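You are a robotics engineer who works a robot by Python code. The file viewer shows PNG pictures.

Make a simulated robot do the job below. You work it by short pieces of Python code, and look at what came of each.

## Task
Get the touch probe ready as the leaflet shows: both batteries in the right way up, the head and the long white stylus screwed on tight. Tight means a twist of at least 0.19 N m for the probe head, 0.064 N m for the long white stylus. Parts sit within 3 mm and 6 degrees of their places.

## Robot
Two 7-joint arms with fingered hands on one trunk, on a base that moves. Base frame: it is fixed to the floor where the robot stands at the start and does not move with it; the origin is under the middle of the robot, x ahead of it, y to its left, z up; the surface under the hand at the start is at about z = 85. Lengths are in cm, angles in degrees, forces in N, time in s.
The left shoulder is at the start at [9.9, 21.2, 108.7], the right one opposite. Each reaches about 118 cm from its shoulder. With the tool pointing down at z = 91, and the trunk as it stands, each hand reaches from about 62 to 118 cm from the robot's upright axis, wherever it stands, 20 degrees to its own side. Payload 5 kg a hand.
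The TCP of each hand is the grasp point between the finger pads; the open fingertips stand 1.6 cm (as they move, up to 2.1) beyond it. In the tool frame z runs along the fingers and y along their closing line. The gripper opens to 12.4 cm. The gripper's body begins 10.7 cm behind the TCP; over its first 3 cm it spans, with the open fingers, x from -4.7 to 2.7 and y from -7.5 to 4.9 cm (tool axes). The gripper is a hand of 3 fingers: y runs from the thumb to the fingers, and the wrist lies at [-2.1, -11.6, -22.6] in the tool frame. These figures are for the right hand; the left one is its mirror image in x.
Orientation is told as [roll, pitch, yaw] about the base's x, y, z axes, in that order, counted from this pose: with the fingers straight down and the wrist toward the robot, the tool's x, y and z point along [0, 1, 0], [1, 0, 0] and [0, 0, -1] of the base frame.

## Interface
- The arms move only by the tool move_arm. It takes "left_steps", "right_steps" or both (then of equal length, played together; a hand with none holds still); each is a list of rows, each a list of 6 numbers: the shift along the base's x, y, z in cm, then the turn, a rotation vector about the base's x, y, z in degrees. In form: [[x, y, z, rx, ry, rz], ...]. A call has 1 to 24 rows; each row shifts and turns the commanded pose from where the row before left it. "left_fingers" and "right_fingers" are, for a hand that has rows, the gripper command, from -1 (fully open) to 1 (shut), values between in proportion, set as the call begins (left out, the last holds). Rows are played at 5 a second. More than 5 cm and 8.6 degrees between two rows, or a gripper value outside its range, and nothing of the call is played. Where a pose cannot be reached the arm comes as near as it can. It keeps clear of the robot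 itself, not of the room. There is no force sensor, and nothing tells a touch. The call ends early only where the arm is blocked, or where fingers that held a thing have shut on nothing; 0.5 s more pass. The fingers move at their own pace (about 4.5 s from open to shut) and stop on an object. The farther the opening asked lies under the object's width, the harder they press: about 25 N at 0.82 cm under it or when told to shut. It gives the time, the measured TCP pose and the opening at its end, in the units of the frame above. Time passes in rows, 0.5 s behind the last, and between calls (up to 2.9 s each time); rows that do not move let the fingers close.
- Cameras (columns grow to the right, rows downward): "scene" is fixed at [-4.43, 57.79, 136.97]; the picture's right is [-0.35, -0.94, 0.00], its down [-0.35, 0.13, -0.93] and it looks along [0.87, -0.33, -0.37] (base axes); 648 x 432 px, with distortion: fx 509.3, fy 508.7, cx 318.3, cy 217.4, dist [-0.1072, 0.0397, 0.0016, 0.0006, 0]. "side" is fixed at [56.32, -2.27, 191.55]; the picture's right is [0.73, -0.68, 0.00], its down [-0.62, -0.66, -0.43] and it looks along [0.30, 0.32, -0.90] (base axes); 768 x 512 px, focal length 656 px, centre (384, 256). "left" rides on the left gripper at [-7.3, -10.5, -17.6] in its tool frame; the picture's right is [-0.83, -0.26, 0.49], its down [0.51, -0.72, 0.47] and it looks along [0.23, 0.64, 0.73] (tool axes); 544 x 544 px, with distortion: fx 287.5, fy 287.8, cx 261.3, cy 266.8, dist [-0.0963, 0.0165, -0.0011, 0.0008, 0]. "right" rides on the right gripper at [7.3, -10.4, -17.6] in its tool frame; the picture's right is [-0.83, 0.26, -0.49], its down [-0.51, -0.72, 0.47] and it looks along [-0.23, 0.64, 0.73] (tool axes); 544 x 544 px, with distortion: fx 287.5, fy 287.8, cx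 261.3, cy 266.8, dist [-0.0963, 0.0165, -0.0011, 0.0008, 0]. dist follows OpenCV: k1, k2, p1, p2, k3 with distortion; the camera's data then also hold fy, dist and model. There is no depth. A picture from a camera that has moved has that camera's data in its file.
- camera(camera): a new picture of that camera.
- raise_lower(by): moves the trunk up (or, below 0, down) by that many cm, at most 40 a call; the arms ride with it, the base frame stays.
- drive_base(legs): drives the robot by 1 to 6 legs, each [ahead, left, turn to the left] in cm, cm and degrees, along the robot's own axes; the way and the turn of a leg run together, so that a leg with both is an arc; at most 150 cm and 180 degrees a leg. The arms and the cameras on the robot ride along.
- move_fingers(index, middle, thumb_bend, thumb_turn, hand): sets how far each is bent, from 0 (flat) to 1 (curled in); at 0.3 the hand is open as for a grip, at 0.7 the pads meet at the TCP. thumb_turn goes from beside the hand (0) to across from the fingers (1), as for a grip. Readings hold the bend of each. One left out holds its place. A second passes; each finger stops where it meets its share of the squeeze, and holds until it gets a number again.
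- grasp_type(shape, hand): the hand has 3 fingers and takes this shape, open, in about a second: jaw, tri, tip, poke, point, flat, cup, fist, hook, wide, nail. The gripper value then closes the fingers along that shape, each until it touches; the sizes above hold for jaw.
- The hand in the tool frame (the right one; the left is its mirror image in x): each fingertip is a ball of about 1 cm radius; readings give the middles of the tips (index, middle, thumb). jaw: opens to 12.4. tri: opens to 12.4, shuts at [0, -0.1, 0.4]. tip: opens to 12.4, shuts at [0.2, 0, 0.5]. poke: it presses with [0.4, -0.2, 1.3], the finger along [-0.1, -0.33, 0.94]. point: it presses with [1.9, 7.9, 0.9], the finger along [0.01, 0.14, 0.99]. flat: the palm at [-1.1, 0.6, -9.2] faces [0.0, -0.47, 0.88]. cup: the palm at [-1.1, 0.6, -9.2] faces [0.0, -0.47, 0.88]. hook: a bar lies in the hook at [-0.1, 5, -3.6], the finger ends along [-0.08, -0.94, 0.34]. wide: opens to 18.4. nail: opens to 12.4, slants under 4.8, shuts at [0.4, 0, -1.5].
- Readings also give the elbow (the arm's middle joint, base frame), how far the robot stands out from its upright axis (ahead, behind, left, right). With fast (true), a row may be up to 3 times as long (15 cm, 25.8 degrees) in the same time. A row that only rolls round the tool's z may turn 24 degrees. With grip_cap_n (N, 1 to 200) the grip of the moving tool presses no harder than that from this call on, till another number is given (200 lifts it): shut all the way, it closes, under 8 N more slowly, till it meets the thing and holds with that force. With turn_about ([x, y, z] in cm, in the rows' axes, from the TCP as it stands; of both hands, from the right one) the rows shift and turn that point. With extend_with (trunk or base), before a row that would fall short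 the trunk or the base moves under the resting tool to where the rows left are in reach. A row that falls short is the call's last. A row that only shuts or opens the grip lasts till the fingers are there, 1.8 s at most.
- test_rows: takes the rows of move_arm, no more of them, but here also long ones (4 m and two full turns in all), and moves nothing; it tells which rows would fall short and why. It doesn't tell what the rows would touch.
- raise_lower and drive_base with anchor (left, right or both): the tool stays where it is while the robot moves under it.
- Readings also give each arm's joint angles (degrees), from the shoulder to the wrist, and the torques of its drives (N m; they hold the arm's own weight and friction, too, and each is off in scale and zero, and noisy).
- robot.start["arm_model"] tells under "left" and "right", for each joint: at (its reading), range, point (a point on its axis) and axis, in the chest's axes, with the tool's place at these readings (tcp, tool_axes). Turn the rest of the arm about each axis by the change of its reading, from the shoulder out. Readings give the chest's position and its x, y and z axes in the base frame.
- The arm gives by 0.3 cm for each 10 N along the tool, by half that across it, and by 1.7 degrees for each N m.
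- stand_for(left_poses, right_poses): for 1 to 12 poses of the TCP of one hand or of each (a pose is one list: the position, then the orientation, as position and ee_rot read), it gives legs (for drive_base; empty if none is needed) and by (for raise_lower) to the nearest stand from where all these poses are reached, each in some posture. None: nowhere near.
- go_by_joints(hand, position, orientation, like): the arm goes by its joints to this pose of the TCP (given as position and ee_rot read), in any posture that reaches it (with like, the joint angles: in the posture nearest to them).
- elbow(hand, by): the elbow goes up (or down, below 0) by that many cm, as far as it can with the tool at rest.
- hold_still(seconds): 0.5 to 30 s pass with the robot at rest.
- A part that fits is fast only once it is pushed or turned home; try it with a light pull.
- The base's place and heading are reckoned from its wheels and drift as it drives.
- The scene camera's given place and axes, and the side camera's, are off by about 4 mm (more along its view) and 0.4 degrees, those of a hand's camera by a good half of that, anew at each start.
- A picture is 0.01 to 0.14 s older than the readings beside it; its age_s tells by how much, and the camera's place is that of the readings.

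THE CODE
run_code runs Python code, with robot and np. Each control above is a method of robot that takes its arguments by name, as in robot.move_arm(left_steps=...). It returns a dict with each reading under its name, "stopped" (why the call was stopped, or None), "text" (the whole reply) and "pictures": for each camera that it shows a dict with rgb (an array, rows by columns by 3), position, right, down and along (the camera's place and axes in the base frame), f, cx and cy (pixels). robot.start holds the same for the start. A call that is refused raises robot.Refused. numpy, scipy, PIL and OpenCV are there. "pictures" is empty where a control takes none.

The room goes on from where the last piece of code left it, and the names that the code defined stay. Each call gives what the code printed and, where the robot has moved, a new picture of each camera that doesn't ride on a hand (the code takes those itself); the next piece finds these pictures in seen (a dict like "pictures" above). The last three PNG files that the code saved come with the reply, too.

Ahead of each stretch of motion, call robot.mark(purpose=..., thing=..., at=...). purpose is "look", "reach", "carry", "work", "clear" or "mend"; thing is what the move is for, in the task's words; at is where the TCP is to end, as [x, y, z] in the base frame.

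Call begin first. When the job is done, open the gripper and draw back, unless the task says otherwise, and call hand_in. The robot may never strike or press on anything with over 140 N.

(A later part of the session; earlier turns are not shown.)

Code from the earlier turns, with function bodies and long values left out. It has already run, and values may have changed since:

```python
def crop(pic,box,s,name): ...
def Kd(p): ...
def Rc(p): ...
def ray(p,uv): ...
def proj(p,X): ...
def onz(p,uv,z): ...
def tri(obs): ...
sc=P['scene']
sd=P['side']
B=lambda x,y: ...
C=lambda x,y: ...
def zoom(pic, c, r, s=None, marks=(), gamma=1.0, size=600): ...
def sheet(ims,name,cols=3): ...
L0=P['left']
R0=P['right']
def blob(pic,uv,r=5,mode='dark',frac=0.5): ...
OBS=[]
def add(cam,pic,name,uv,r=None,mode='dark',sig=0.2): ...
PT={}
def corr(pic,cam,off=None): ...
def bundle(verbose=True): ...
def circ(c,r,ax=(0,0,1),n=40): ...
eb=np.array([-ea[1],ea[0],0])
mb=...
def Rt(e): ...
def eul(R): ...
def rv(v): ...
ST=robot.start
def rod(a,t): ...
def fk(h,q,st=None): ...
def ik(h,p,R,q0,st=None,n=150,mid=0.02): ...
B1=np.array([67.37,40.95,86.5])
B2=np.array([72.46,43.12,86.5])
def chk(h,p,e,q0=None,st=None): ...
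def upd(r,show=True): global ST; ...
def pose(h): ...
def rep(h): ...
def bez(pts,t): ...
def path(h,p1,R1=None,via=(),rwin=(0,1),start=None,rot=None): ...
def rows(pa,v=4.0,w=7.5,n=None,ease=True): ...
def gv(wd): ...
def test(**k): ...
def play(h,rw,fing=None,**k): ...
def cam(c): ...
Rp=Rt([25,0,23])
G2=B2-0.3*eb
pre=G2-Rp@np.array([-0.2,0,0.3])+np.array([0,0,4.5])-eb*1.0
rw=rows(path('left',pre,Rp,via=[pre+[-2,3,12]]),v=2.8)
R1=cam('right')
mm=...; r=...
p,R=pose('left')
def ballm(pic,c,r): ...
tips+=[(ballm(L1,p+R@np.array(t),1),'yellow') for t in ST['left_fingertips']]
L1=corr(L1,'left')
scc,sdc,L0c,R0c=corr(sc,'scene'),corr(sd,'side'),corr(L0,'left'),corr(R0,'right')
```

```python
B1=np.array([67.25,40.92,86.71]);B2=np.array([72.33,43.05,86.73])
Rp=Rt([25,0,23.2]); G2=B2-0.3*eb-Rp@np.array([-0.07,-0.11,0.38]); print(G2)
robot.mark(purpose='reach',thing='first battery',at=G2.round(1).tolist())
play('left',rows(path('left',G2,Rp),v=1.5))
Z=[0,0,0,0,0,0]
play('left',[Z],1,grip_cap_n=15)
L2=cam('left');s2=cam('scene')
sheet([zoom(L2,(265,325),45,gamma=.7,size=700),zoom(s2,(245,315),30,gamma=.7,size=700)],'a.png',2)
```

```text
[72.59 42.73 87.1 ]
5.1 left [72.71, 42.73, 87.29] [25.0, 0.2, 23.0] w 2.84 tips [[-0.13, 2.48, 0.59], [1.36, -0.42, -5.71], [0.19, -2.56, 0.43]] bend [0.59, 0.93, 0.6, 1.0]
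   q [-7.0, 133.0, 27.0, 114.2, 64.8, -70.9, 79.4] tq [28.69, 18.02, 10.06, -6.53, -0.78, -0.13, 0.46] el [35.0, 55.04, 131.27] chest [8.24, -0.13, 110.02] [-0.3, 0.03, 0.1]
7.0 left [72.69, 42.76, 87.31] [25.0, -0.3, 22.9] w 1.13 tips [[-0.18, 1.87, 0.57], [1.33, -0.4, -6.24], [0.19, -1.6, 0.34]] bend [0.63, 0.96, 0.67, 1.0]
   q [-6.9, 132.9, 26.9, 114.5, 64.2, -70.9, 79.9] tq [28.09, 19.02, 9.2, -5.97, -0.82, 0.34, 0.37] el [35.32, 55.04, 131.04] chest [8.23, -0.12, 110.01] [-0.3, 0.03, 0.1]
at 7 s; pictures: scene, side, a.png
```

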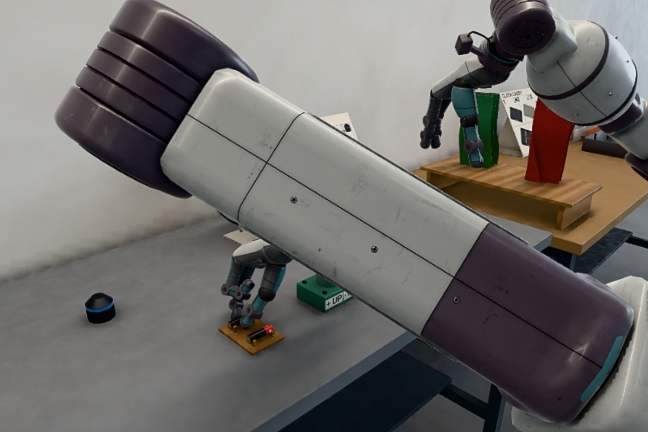

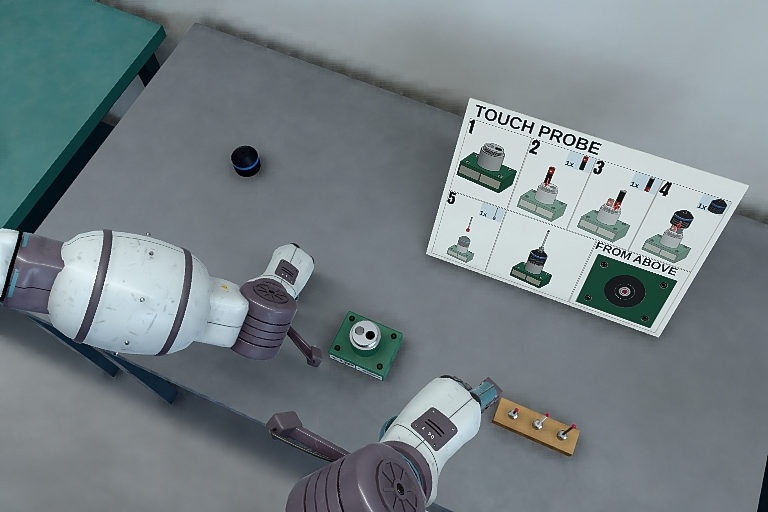

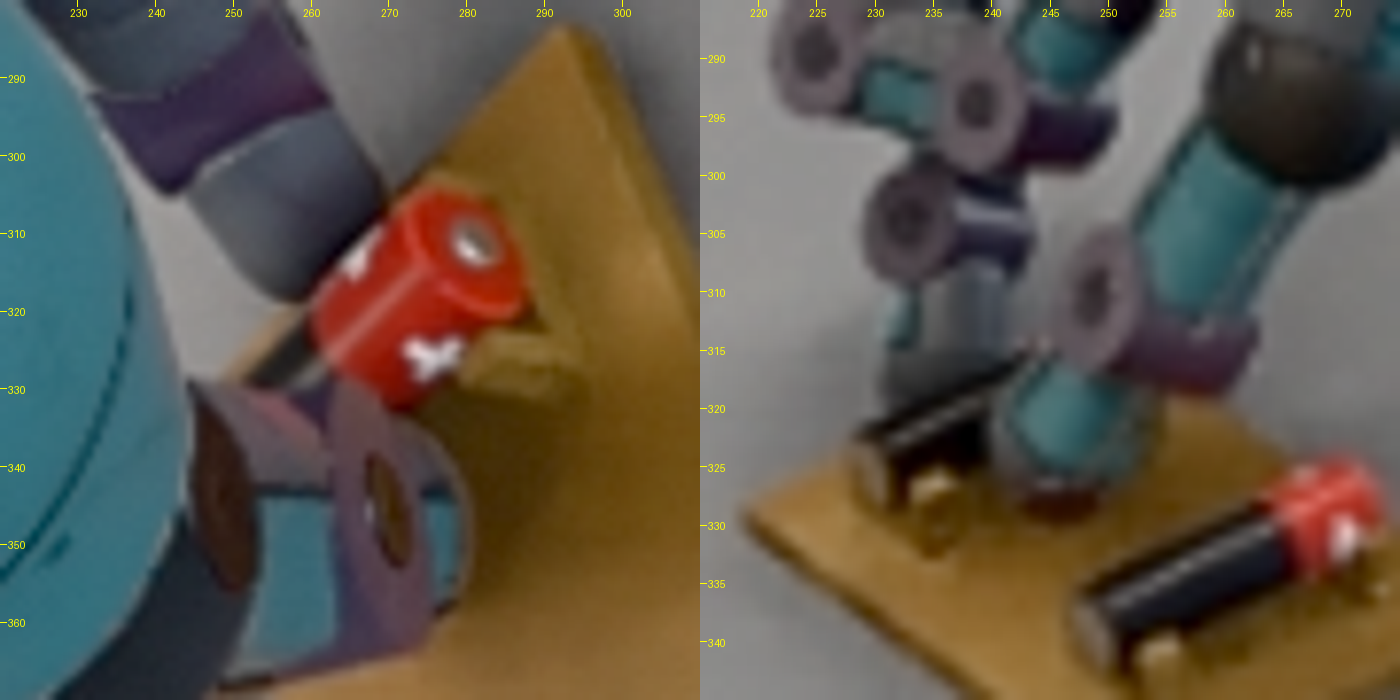

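```python
p,R=pose('left'); bc_t=R.T@(B2-p); ba_t=R.T@(-eb); print(bc_t,ba_t, proj(L2,B2-eb*2.45))
Rq=Rt([-65,0,5]); print(Rq@ba_t)
T=PT['hL']+[0,0,2.45+0.9]-Rq@bc_t; print(T)
rw=rows(path('left',T,Rq,via=[p+[0,0,9],p+[0,-2,14],T+[0,2,5]],rwin=(0.08,0.97)),v=2.6,w=7.5); print(len(rw)); print(np.array(rw)[:4]); t=test(left_steps=rw)
if 'every row is in reach' in t['text']:
    robot.mark(purpose='carry',thing='first battery',at=(T-[0,0,2.2]).round(1).tolist())
    play('left',rw)
    L3=cam('left');s3=cam('scene');d3=cam('side');R3=cam('right')
    def batm(c,a): return [(circ(c+a*2.36,.72,a),'lime'),(circ(c+a*.9,.72,a),'cyan'),(circ(c-a*2.42,.7,a),'yellow'),(c+a*2.45,'blue')]
    def holes(): return [(circ(PT['hL'],.75),'magenta'),(circ(PT['hR'],.75),'magenta')]
    p,R=pose('left'); m=batm(p+R@bc_t,R@ba_t)+holes()
    c=PT['hL']+[0,0,2.5]
    sheet([zoom(k,proj(k,c)[0],r,marks=m,gamma=.7,size=700) for k,r in((L3,50),(s3,22),(d3,22),(R3,25))],'a.png',2)
```

```text
[ 0.12 -0.22  0.7 ] [-0.91  0.   -0.42] [[283.63 313.57]]
[0. 0. 1.]
[76.97 25.95 96.94]
17
[[ 0.   -0.02  1.23  0.    0.    0.  ]
 [ 0.02 -0.17  2.45 -0.29 -0.07 -0.05]
 [ 0.09 -0.48  2.4  -3.66 -0.9  -0.6 ]
 [ 0.17 -0.78  1.95 -6.69 -1.64 -1.09]]
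every row is in reach
left fingertips at the last pose, as now bent (base frame): [[78.7, 25.5, 96.7], [76.0, 32.2, 98.3], [75.3, 25.6, 96.4]]
10.9 left [76.95, 26.18, 96.88] [-64.7, 0.2, 4.7] w 1.24 tips [[-0.24, 1.5, 0.5], [1.31, -0.21, -7.09], [0.12, -1.47, 0.27]] bend [0.66, 1.0, 0.67, 1.0]
   q [-32.2, 105.3, 59.5, 108.6, 145.1, -15.9, 17.9] tq [26.91, 15.01, 18.26, -1.03, 0.11, 1.28, 0.09] el [24.97, 66.31, 112.5] chest [8.18, -0.08, 109.79] [-0.3, 0.03, 0.1]
at 11 s; pictures: scene, side, a.png
```

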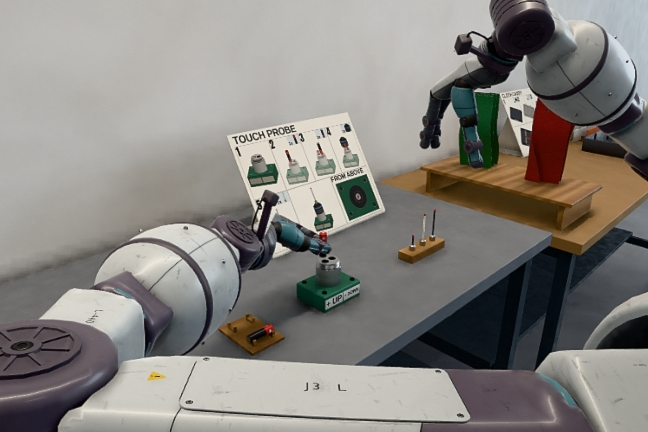

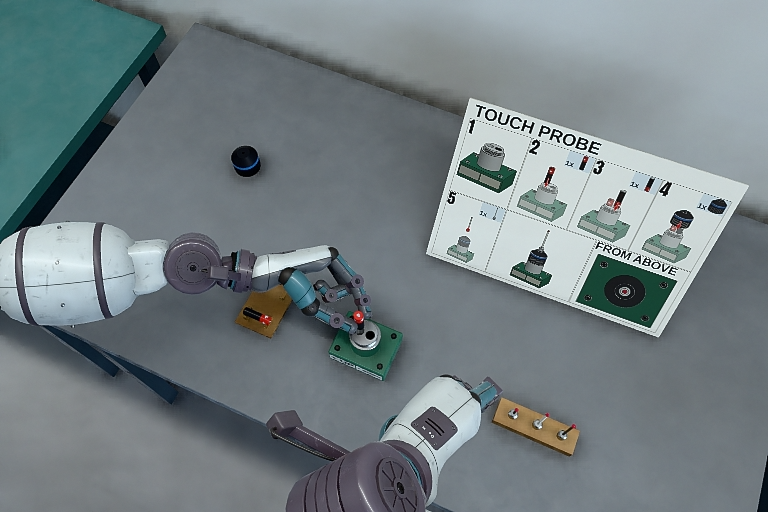

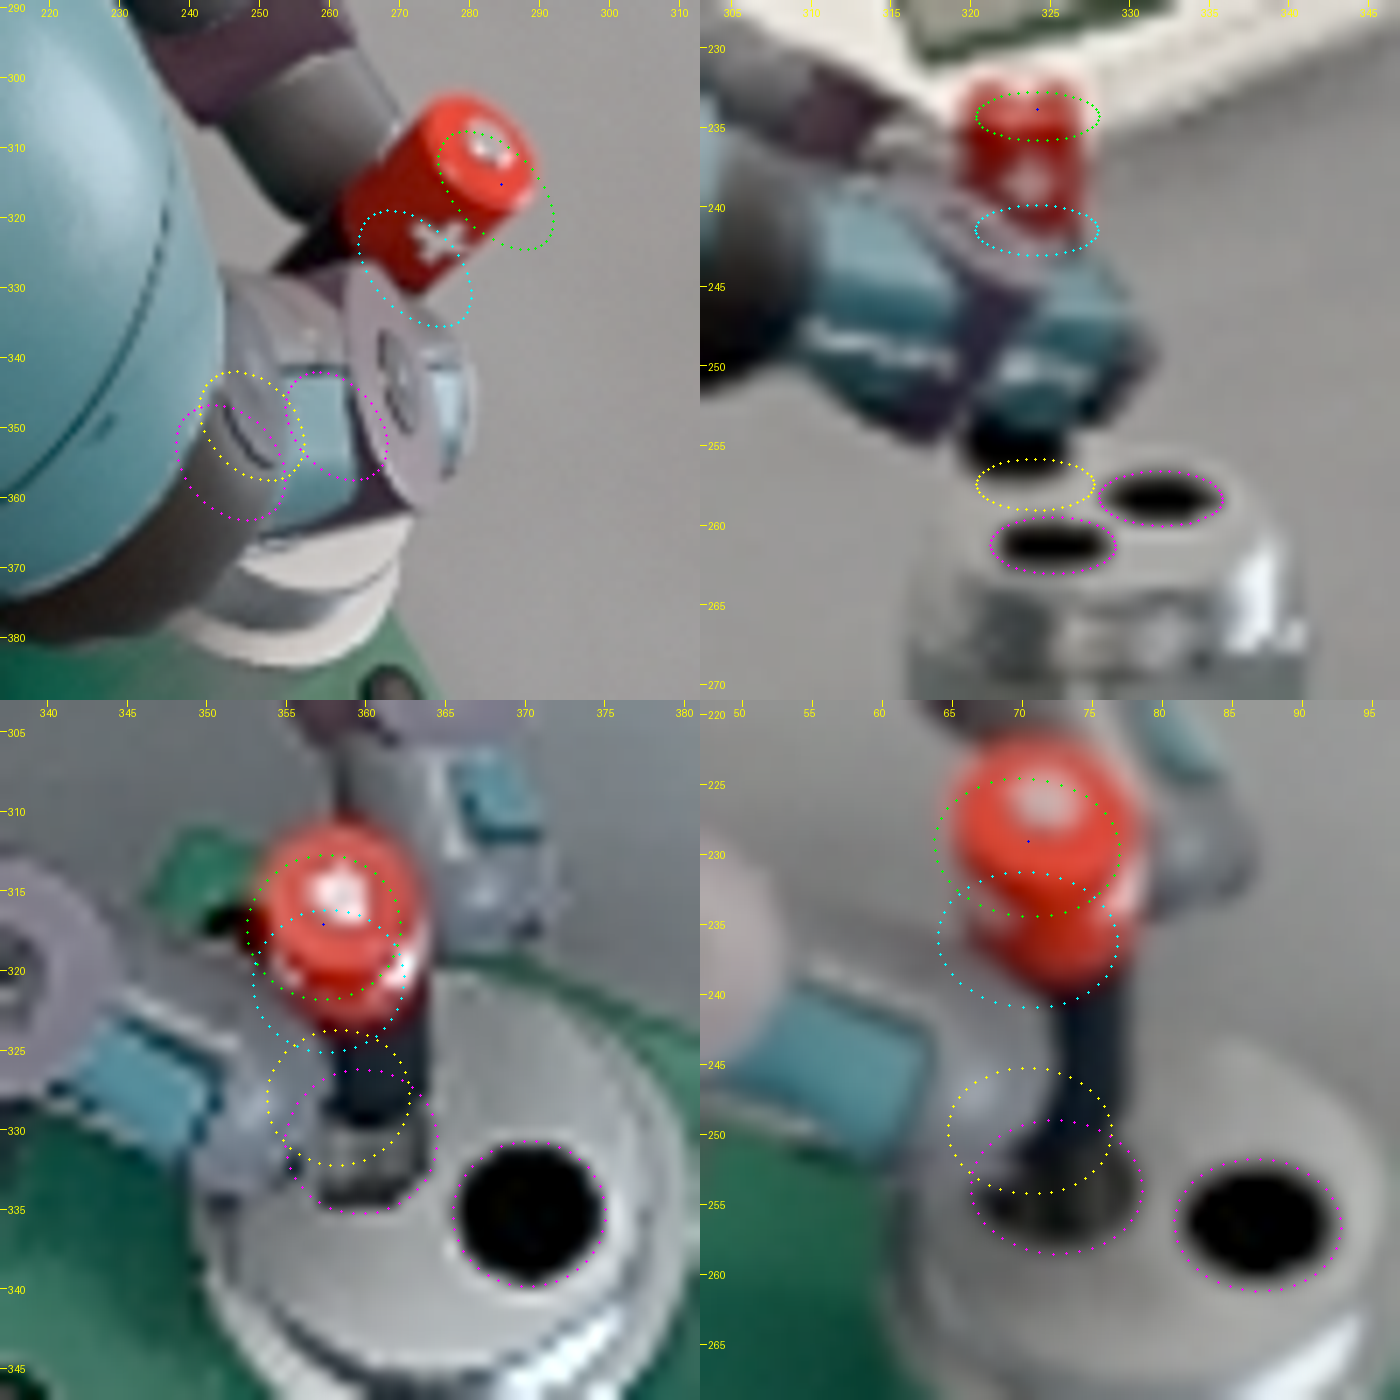

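```python
top,e=tri([(s3,(323.3,232.9)),(d3,(358.5,315.1)),(R3,(71.9,226.3))]);print(top,e,proj(L3,top))
top2,e=tri([(s3,(323.3,232.9)),(d3,(358.5,315.1)),(R3,(71.9,226.3)),(L3,(283.0,310.3))]);print(top2,e)
bot,e=tri([(s3,(322.8,255.7)),(d3,(359.6,325.6)),(R3,(71.8,246.8))]);print(bot,e)
a=(top-bot);print(np.linalg.norm(a),np.degrees(a/np.linalg.norm(a)));a/=np.linalg.norm(a)
def sil(pic,c,a,r,l0,l1,n=14):
    s=np.cross(a,c-pic['position']);s/=np.linalg.norm(s);t=np.linspace(l0,l1,n)[:,None]
    return np.r_[c+t*a+r*s,c+t*a-r*s]
cc=top-a*2.45
sheet([zoom(k,proj(k,cc)[0],r,marks=batm(cc,a)+holes()+[(sil(k,cc,a,.7,-2.4,2.3),'white')],gamma=.6,size=800) for k,r in((L3,32),(s3,18),(d3,14),(R3,18))],'a.png',2)
crop(L3,(0,0,544,544),2,'b.png')
print({n:proj(L3,PT[n])[0] for n in('bFL','bFR','ballW','ballK','ballS')})
```

```text
[77.13 25.65 99.01] [0.03, 0.03, 0.04] [[283.51 310.59]]
[77.14 25.66 99.  ] [0.03, 0.03, 0.03, 0.02]
[77.13 25.69 94.26] [0.02, 0.01, 0.02]
4.758480925153586 [-0.11 -0.56 57.29]
{'bFL': array([208.52, 420.11]), 'bFR': array([269.72, 389.7 ]), 'ballW': array([393.17, 305.89]), 'ballK': array([400.8 , 302.89]), 'ballS': array([364.96, 324.46])}
at 11 s; pictures: a.png, b.png
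```

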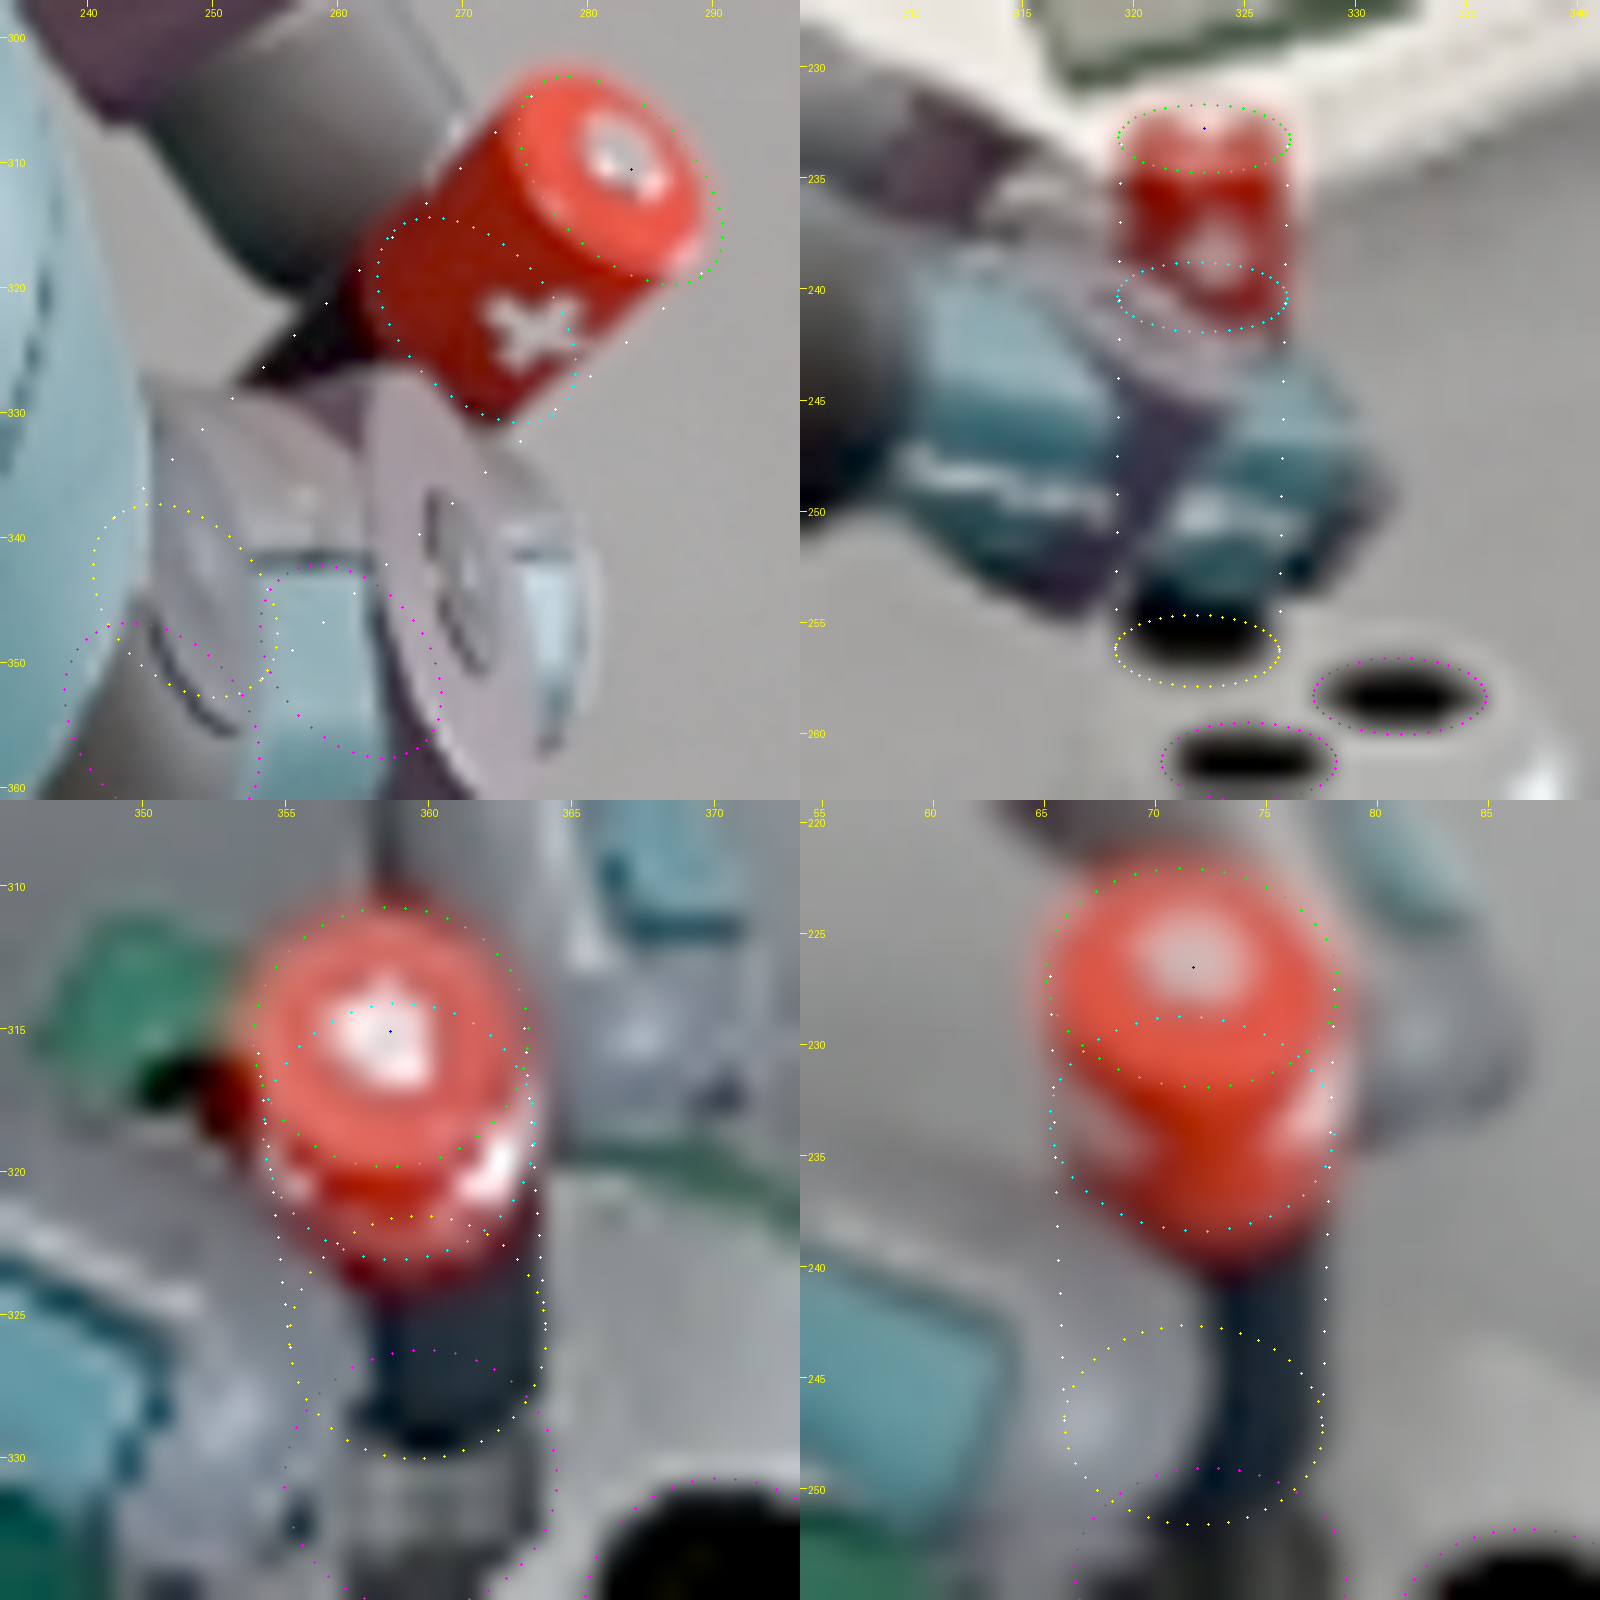

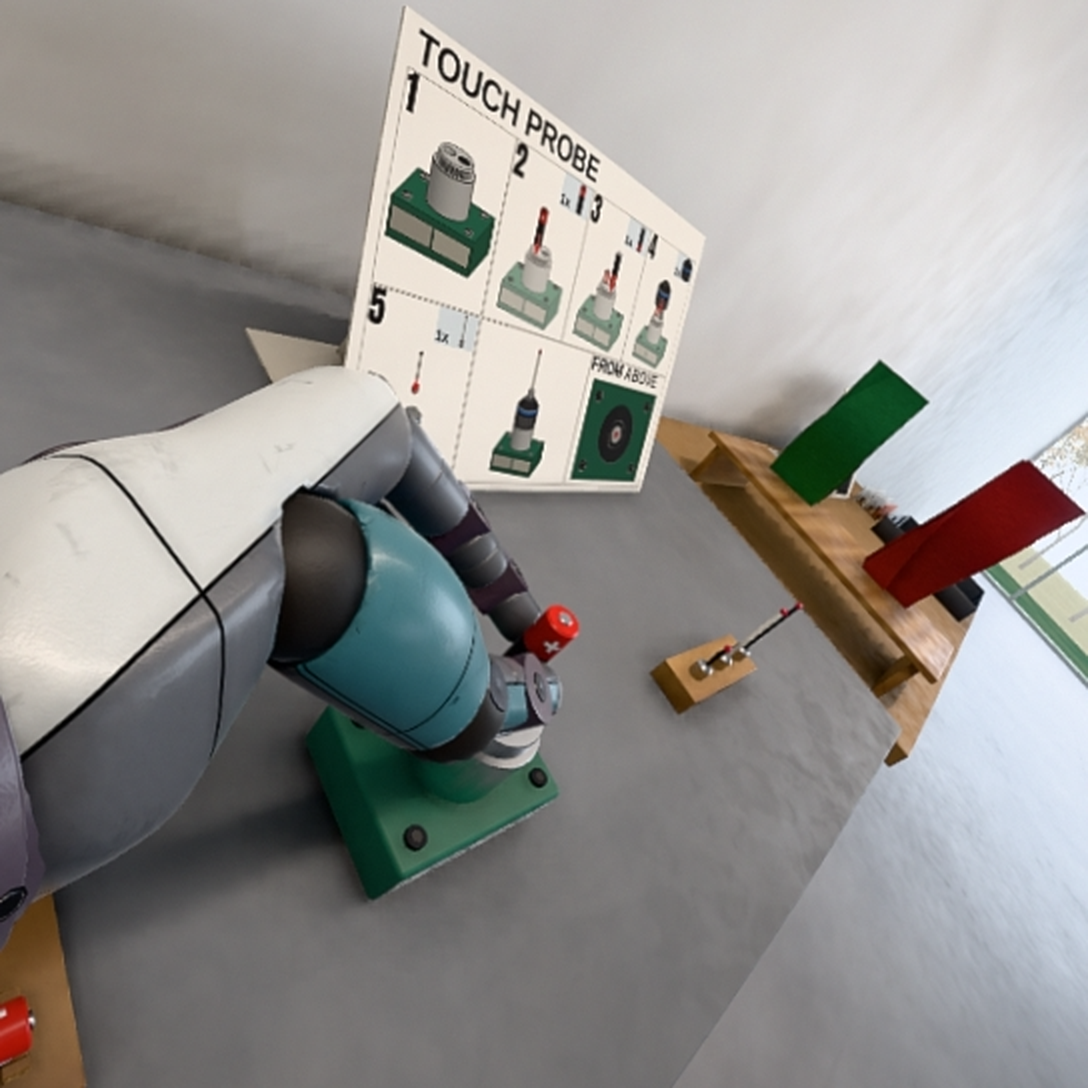

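```python
p,R=pose('left'); top_t=R.T@(top-p); bot_t=R.T@(bot-p)
add('left',L3,'bFL',(207.7,419),8,sig=.4);add('left',L3,'bFR',(268.8,388.6),6,sig=.4);add('left',L3,'ballK',(400.3,302.8),sig=.5)
for c,k,u in(('scene',s3,(323.3,232.9)),('side',d3,(358.5,315.1)),('right',R3,(71.9,226.3)),('left',L3,(283.0,310.3))): add(c,k,'nub3',u,sig=.35)
play('left',[[-.2,-.2,-.3,0,0,0],[-.13,-.13,-.35,0,0,0],[0,0,-.2,0,0,0]])
def four(): return cam('left'),cam('scene'),cam('side'),cam('right')
def batm2(top,bot,pic):
    a=(top-bot)/np.linalg.norm(top-bot)
    return [(circ(top-a*.1,.7,a),'lime'),(circ(bot,.68,a),'yellow'),(top,'blue'),(sil(pic,bot,a,.68,0,4.6),'white')]
L4,s4,d4,R4=four(); p,R=pose('left'); t4=p+R@top_t;b4=p+R@bot_t;print(t4,b4)
sheet([zoom(k,proj(k,(t4+b4)/2)[0],r,marks=batm2(t4,b4,k)+holes(),gamma=.7,size=800) for k,r in((L4,32),(s4,18),(d4,14),(R4,18))],'a.png',2)
```

```text
left bFL [207.7 419. ] [207.43 418.97] 140.7
left bFR [268.8 388.6] [268.79 388.97] 77.2
11.7 left [76.69, 25.8, 95.83] [-64.7, 0.2, 4.7] w 1.43 tips [[-0.29, 1.5, 0.41], [1.31, -0.21, -7.09], [0.01, -1.55, 0.28]] bend [0.66, 1.0, 0.67, 1.0]
   q [-33.3, 105.2, 59.6, 109.2, 145.2, -14.9, 17.2] tq [26.48, 14.82, 18.17, -1.73, 0.25, 1.14, 0.13] el [24.63, 66.58, 112.6] chest [8.19, -0.09, 109.79] [-0.3, 0.03, 0.1]
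[76.87 25.27 97.96] [76.87 25.31 93.21]
at 12 s; pictures: scene, side, a.png
```

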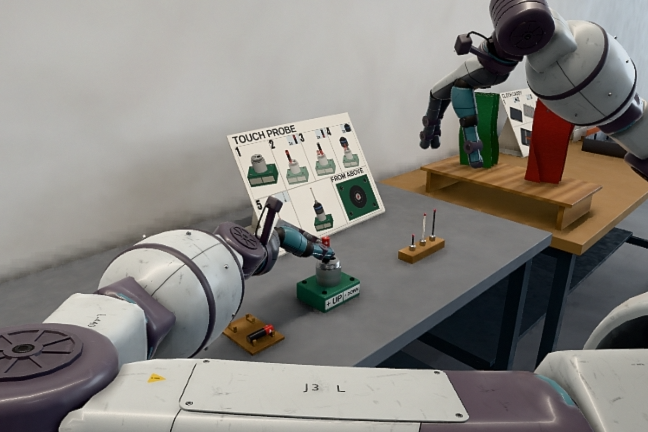

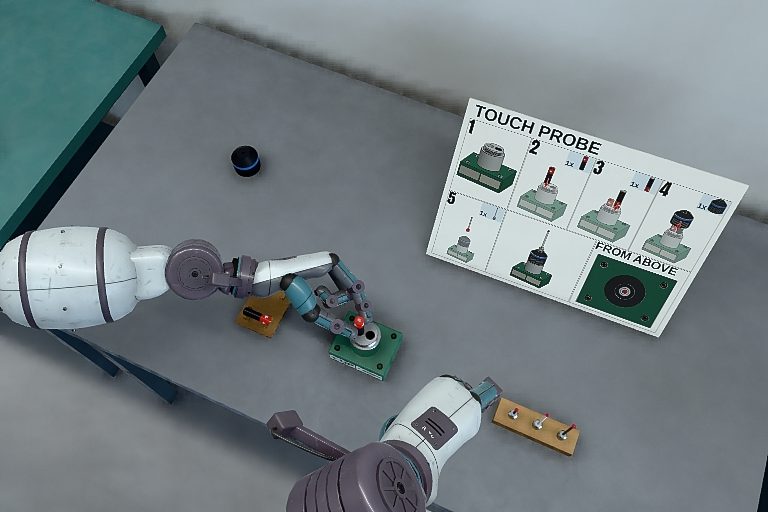

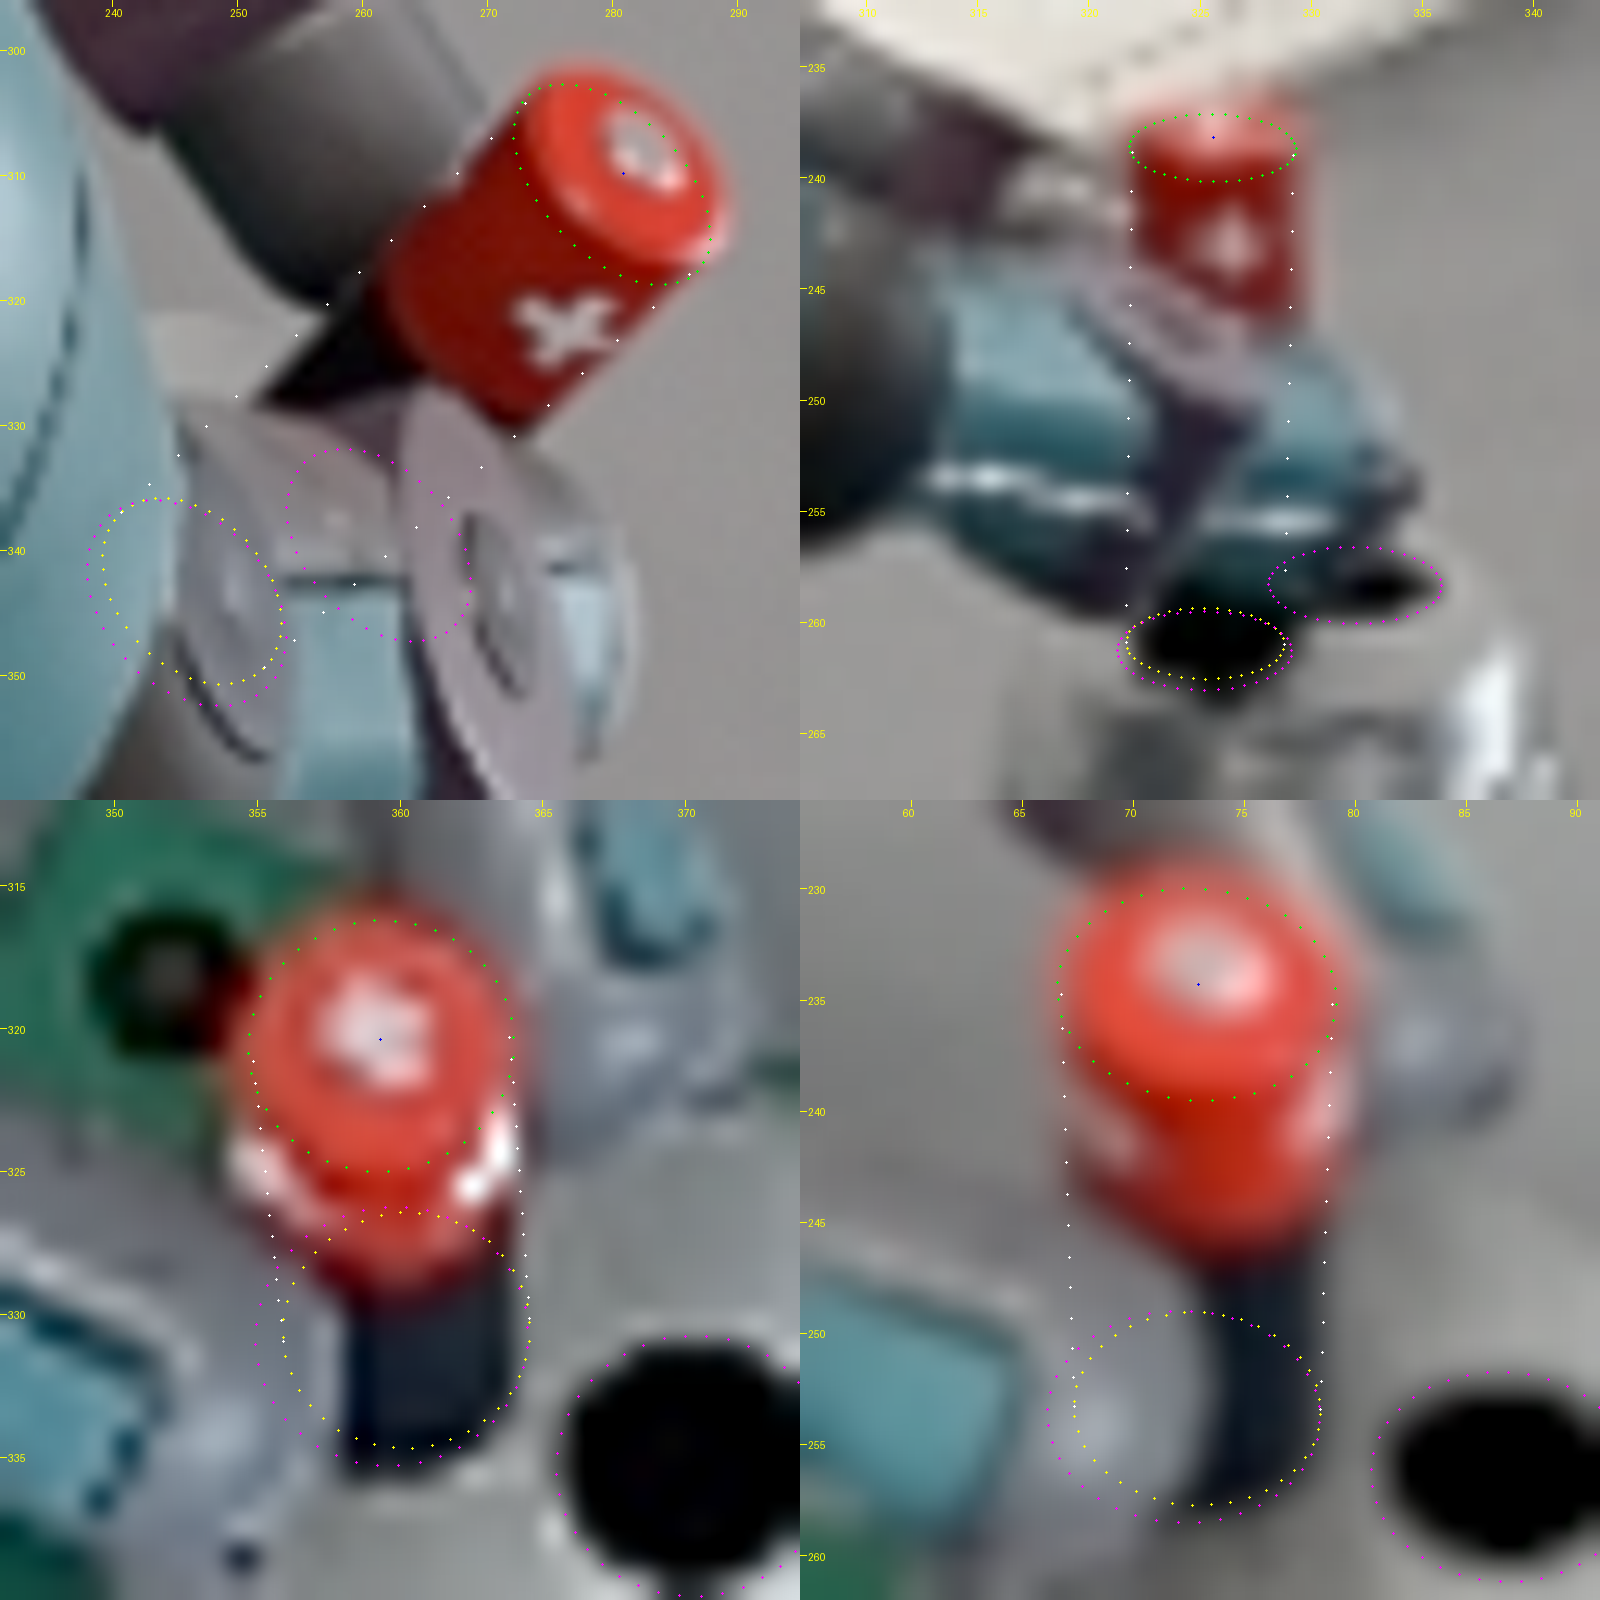

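```python
t4m,e=tri([(s4,(325.8,237.5)),(d4,(359.2,320.1)),(R4,(73.3,233.6))]);print(t4m,e,t4m-PT['hL'])
d=PT['hL']-t4m-[0,0.03,0]; 
robot.mark(purpose='carry',thing='first battery',at=(p+[d[0],d[1],-1.1]).round(1).tolist())
play('left',[[d[0],d[1],0,0,0,0],[0,0,-.2,0,0,0],[0,0,-.25,0,0,0]])
L5,s5,d5,R5=four(); p,R=pose('left'); t4=p+R@top_t;b4=p+R@bot_t;print(t4,b4)
sheet([zoom(k,proj(k,(t4+b4)/2)[0],r,marks=batm2(t4,b4,k)+holes(),gamma=.7,size=700) for k,r in((L5,32),(s5,18),(d5,14),(R5,18))],'a.png',2)
```

```text
[76.86 25.24 98.11] [0.02, 0.03, 0.03] [ 0.06 -0.11  4.93]
12.8 left [76.52, 25.92, 95.43] [-64.7, 0.2, 4.7] w 1.21 tips [[-0.34, 1.42, 0.55], [1.31, -0.21, -7.09], [0.1, -1.56, 0.25]] bend [0.66, 1.0, 0.67, 1.0]
   q [-34.0, 105.1, 59.9, 109.3, 145.5, -14.6, 16.6] tq [27.14, 15.49, 17.13, -0.49, 0.03, 1.17, 0.14] el [24.9, 66.81, 112.48] chest [8.19, -0.08, 109.79] [-0.3, 0.03, 0.1]
[76.7  25.39 97.56] [76.7  25.43 92.81]
at 13 s; pictures: scene, side, a.png
```

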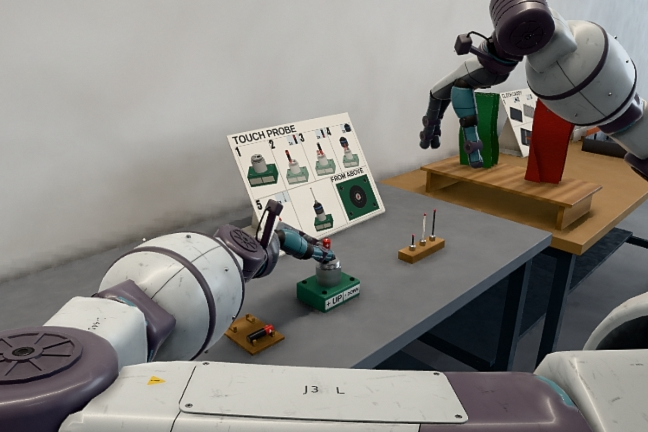

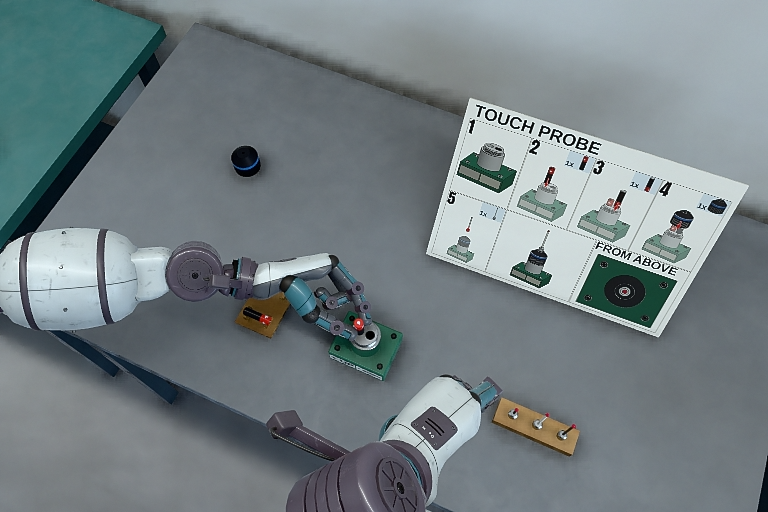

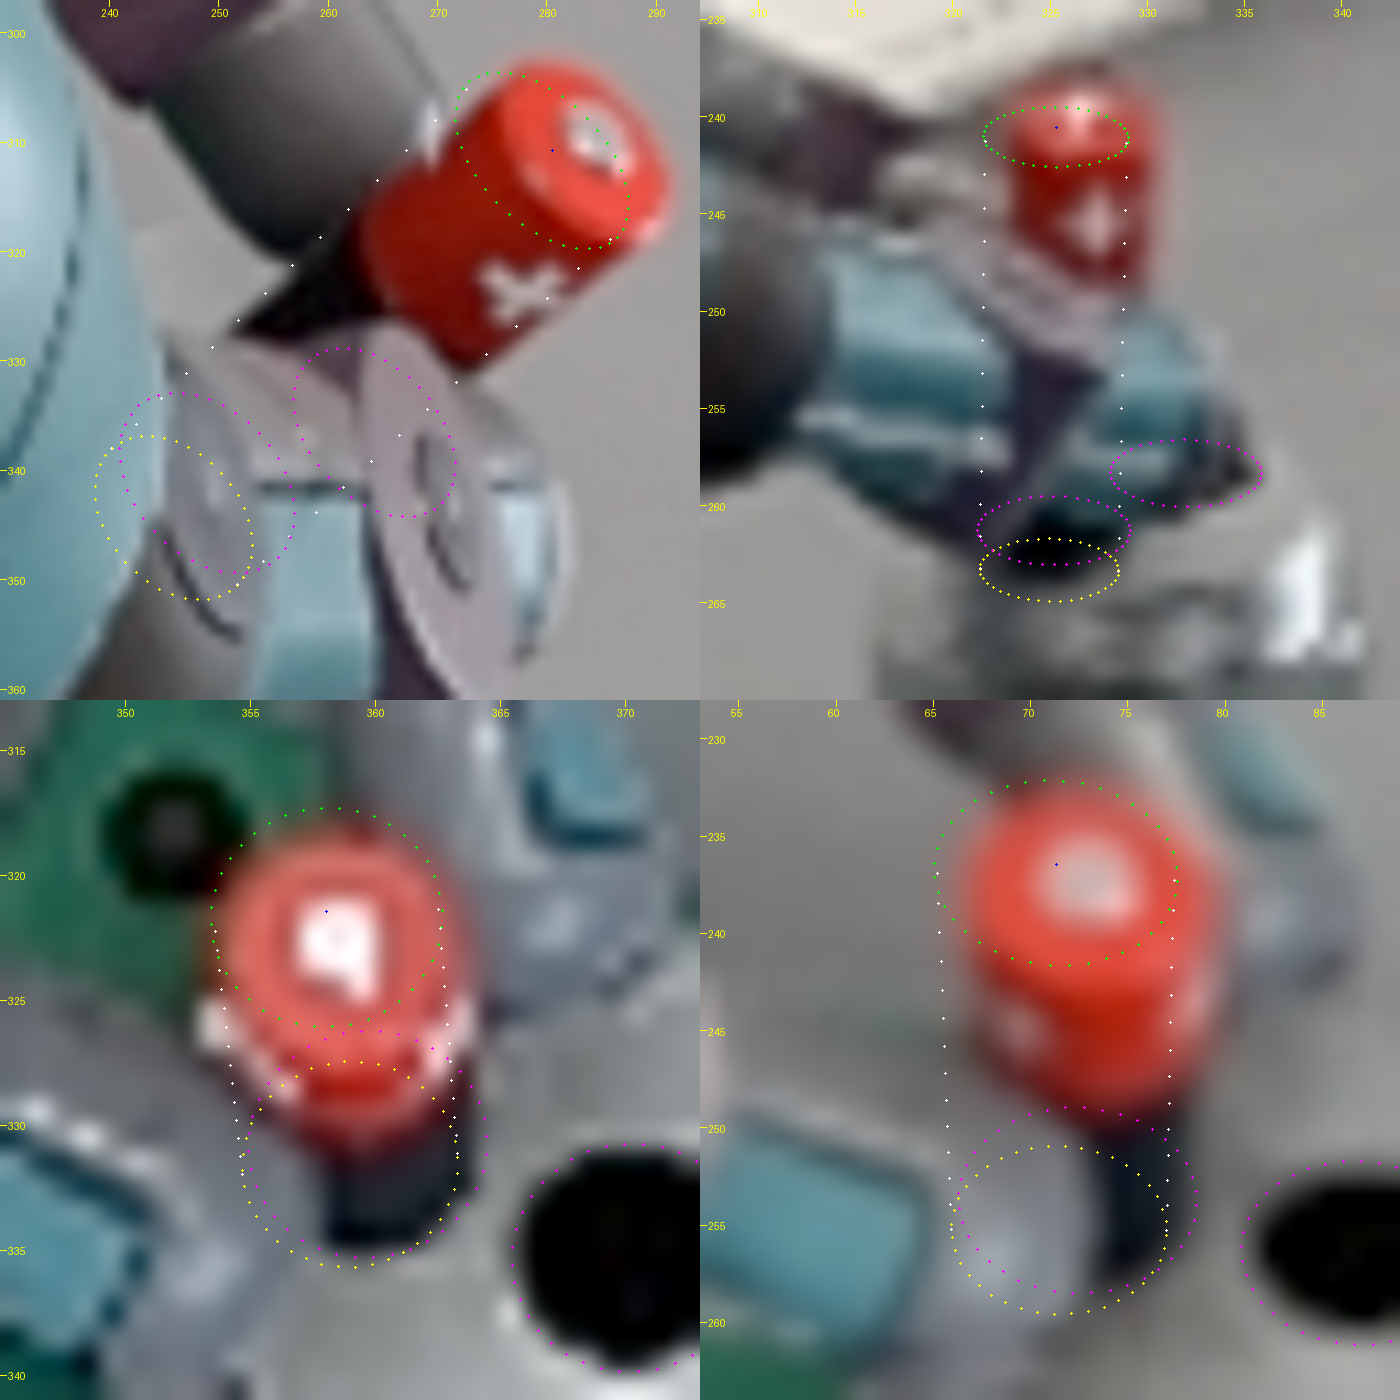

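```python
t5,e=tri([(s5,(326.6,239.6)),(d5,(358.7,322.7)),(R5,(73.1,237.4))]);print(t5,e,t5-PT['hL'])
for k,c in((R0c,'right'),(R3,'right'),(R4,'right'),(R5,'right')):
    print(k['position'],blob(k,(86.8,256.3),7)[0],proj(k,PT['hR']))
print(proj(L5,PT['bFL']),blob(L5,proj(L5,PT['bFL'])[0],8),proj(L4,PT['bFL']),blob(L4,proj(L4,PT['bFL'])[0],8))
```

```text
[76.62 25.12 97.73] [0.04, 0.02, 0.03] [-0.18 -0.23  4.55]
[ 58.44  11.77 132.59] [ 86.84 256.32] [[ 86.77 256.41]]
[ 58.43  11.79 132.6 ] [ 86.75 256.33] [[ 86.88 256.49]]
[ 58.46  11.77 132.58] [ 86.4  256.24] [[ 86.69 256.42]]
[ 58.45  11.79 132.57] [ 86.59 256.19] [[ 86.85 256.41]]
[[210.39 407.97]] (array([208.84, 405.91]), 165.015625) [[207.51 410.42]] (array([206.31, 409.3 ]), 168.203125)
at 13 s; pictures: none, as the robot has not moved
```

```python
play('left',[[.09,.11,-.05,0,0,0],[0,0,-.2,0,0,0],[0,0,-.25,0,0,0],[0,0,-.2,0,0,0]])
L6,s6,d6,R6=four(); p,R=pose('left'); t4=p+R@top_t;b4=p+R@bot_t;print(t4,b4)
tt=PT['hL']+[0,0,3.85];bb=tt-[0,0,4.85]
sheet([zoom(k,proj(k,(t4+b4)/2)[0],r,marks=batm2(tt,bb,k)+holes(),gamma=.7,size=600) for k,r in((L6,32),(s6,18),(d6,14),(R6,18))],'a.png',2)
```

```text
14.0 left [76.56, 25.85, 94.65] [-64.7, 0.3, 4.7] w 1.25 tips [[-0.19, 1.47, 0.35], [1.31, -0.21, -7.09], [0.1, -1.56, 0.25]] bend [0.67, 1.0, 0.67, 1.0]
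   q [-37.8, 104.8, 63.5, 109.0, 144.0, -14.8, 17.1] tq [26.2, 11.3, 17.21, -1.28, 0.21, 1.39, -0.02] el [25.06, 66.47, 111.29] chest [8.19, -0.07, 109.79] [-0.3, 0.03, 0.1]
[76.74 25.32 96.78] [76.74 25.36 92.03]
at 14 s; pictures: scene, side, a.png
```

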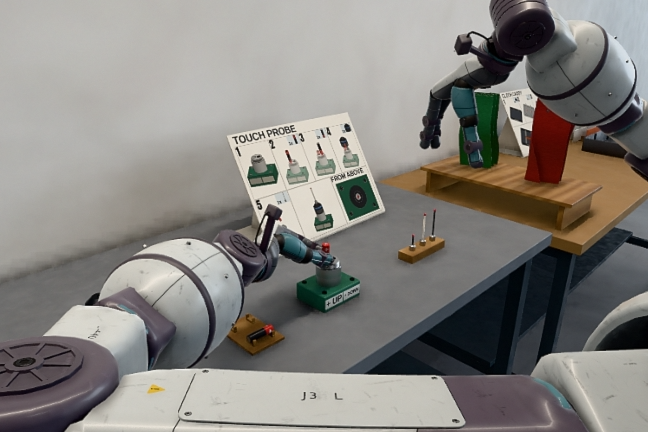

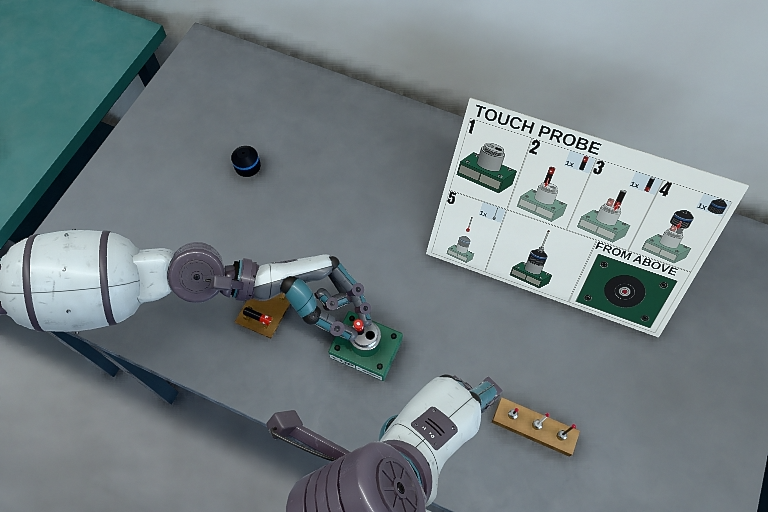

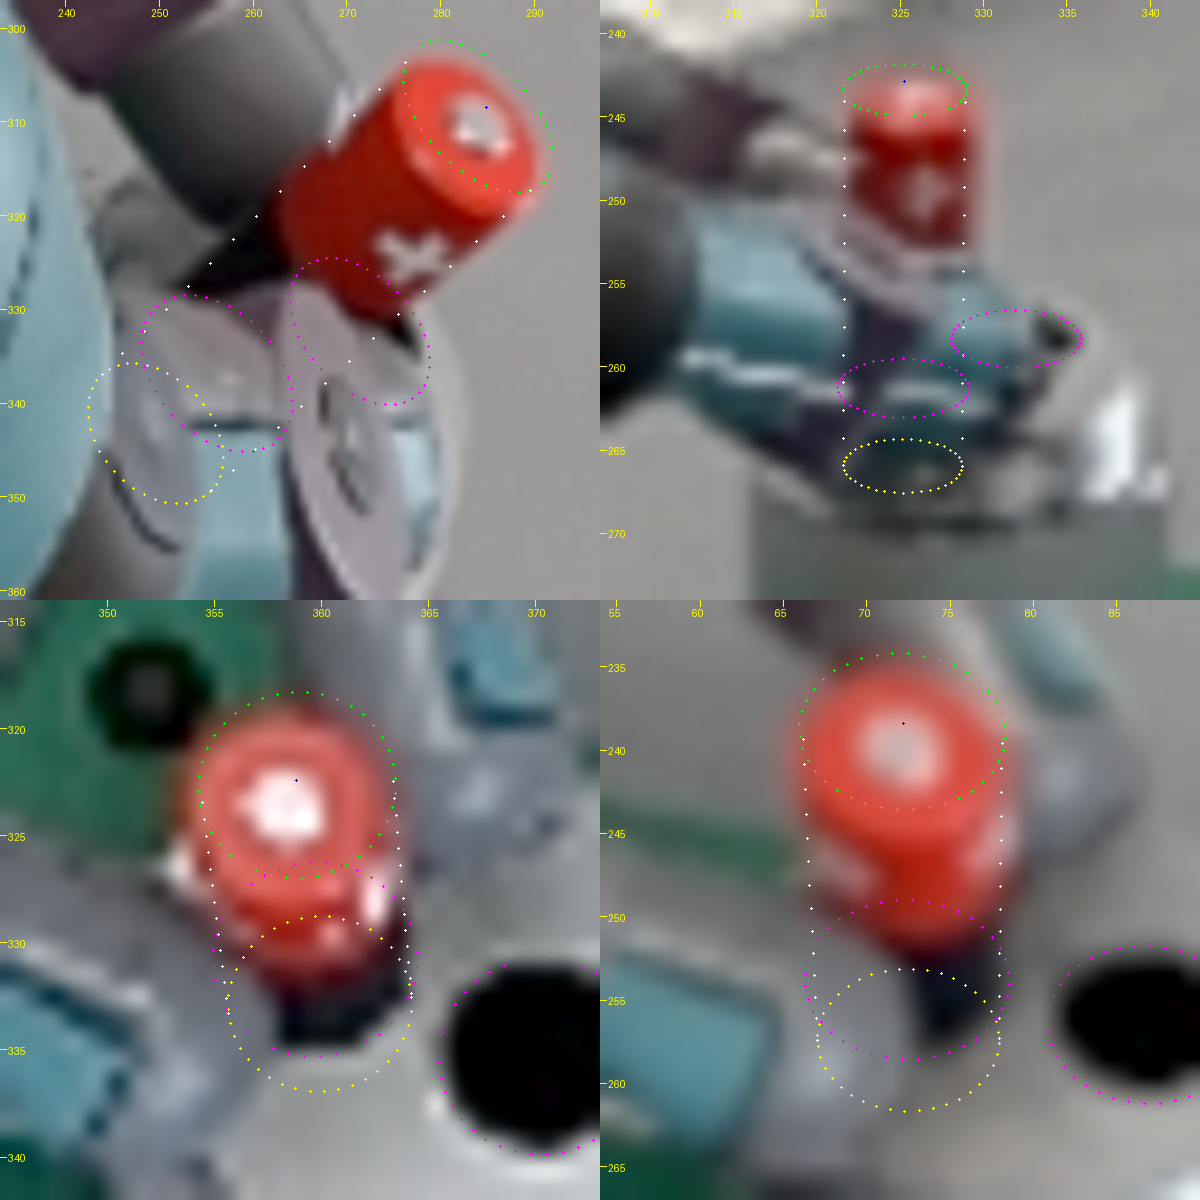

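```python
robot.mark(purpose='clear',thing='first battery',at=pose('left')[0].round(1).tolist())
play('left',[[.1,.03,0,0,0,0],Z,Z],gv(2.8))
L7,s7,d7,R7=four()
def ladder(c,z0,z1): return [(np.array([[c[0],c[1],z] for z in np.arange(z0,z1,.5)]),'cyan')]
sheet([zoom(k,proj(k,PT['hL']+[0,0,1.5])[0],r,marks=ladder(PT['hL'],93.18,98)+holes(),gamma=.7,size=600) for k,r in((L7,32),(s7,18),(d7,14),(R7,18))],'a.png',2)
```

```text
15.1 left [76.79, 25.84, 94.84] [-64.7, 0.2, 4.7] w 2.43 tips [[-0.14, 2.18, 0.58], [1.28, -0.2, -6.99], [-0.02, -2.27, 0.45]] bend [0.62, 0.99, 0.63, 1.0]
   q [-37.7, 104.9, 63.5, 108.9, 144.1, -14.8, 17.1] tq [26.71, 12.81, 17.26, -1.16, 0.2, 1.16, 0.07] el [25.36, 66.63, 111.24] chest [8.18, -0.09, 109.79] [-0.3, 0.03, 0.1]
at 15 s; pictures: scene, side, a.png
```

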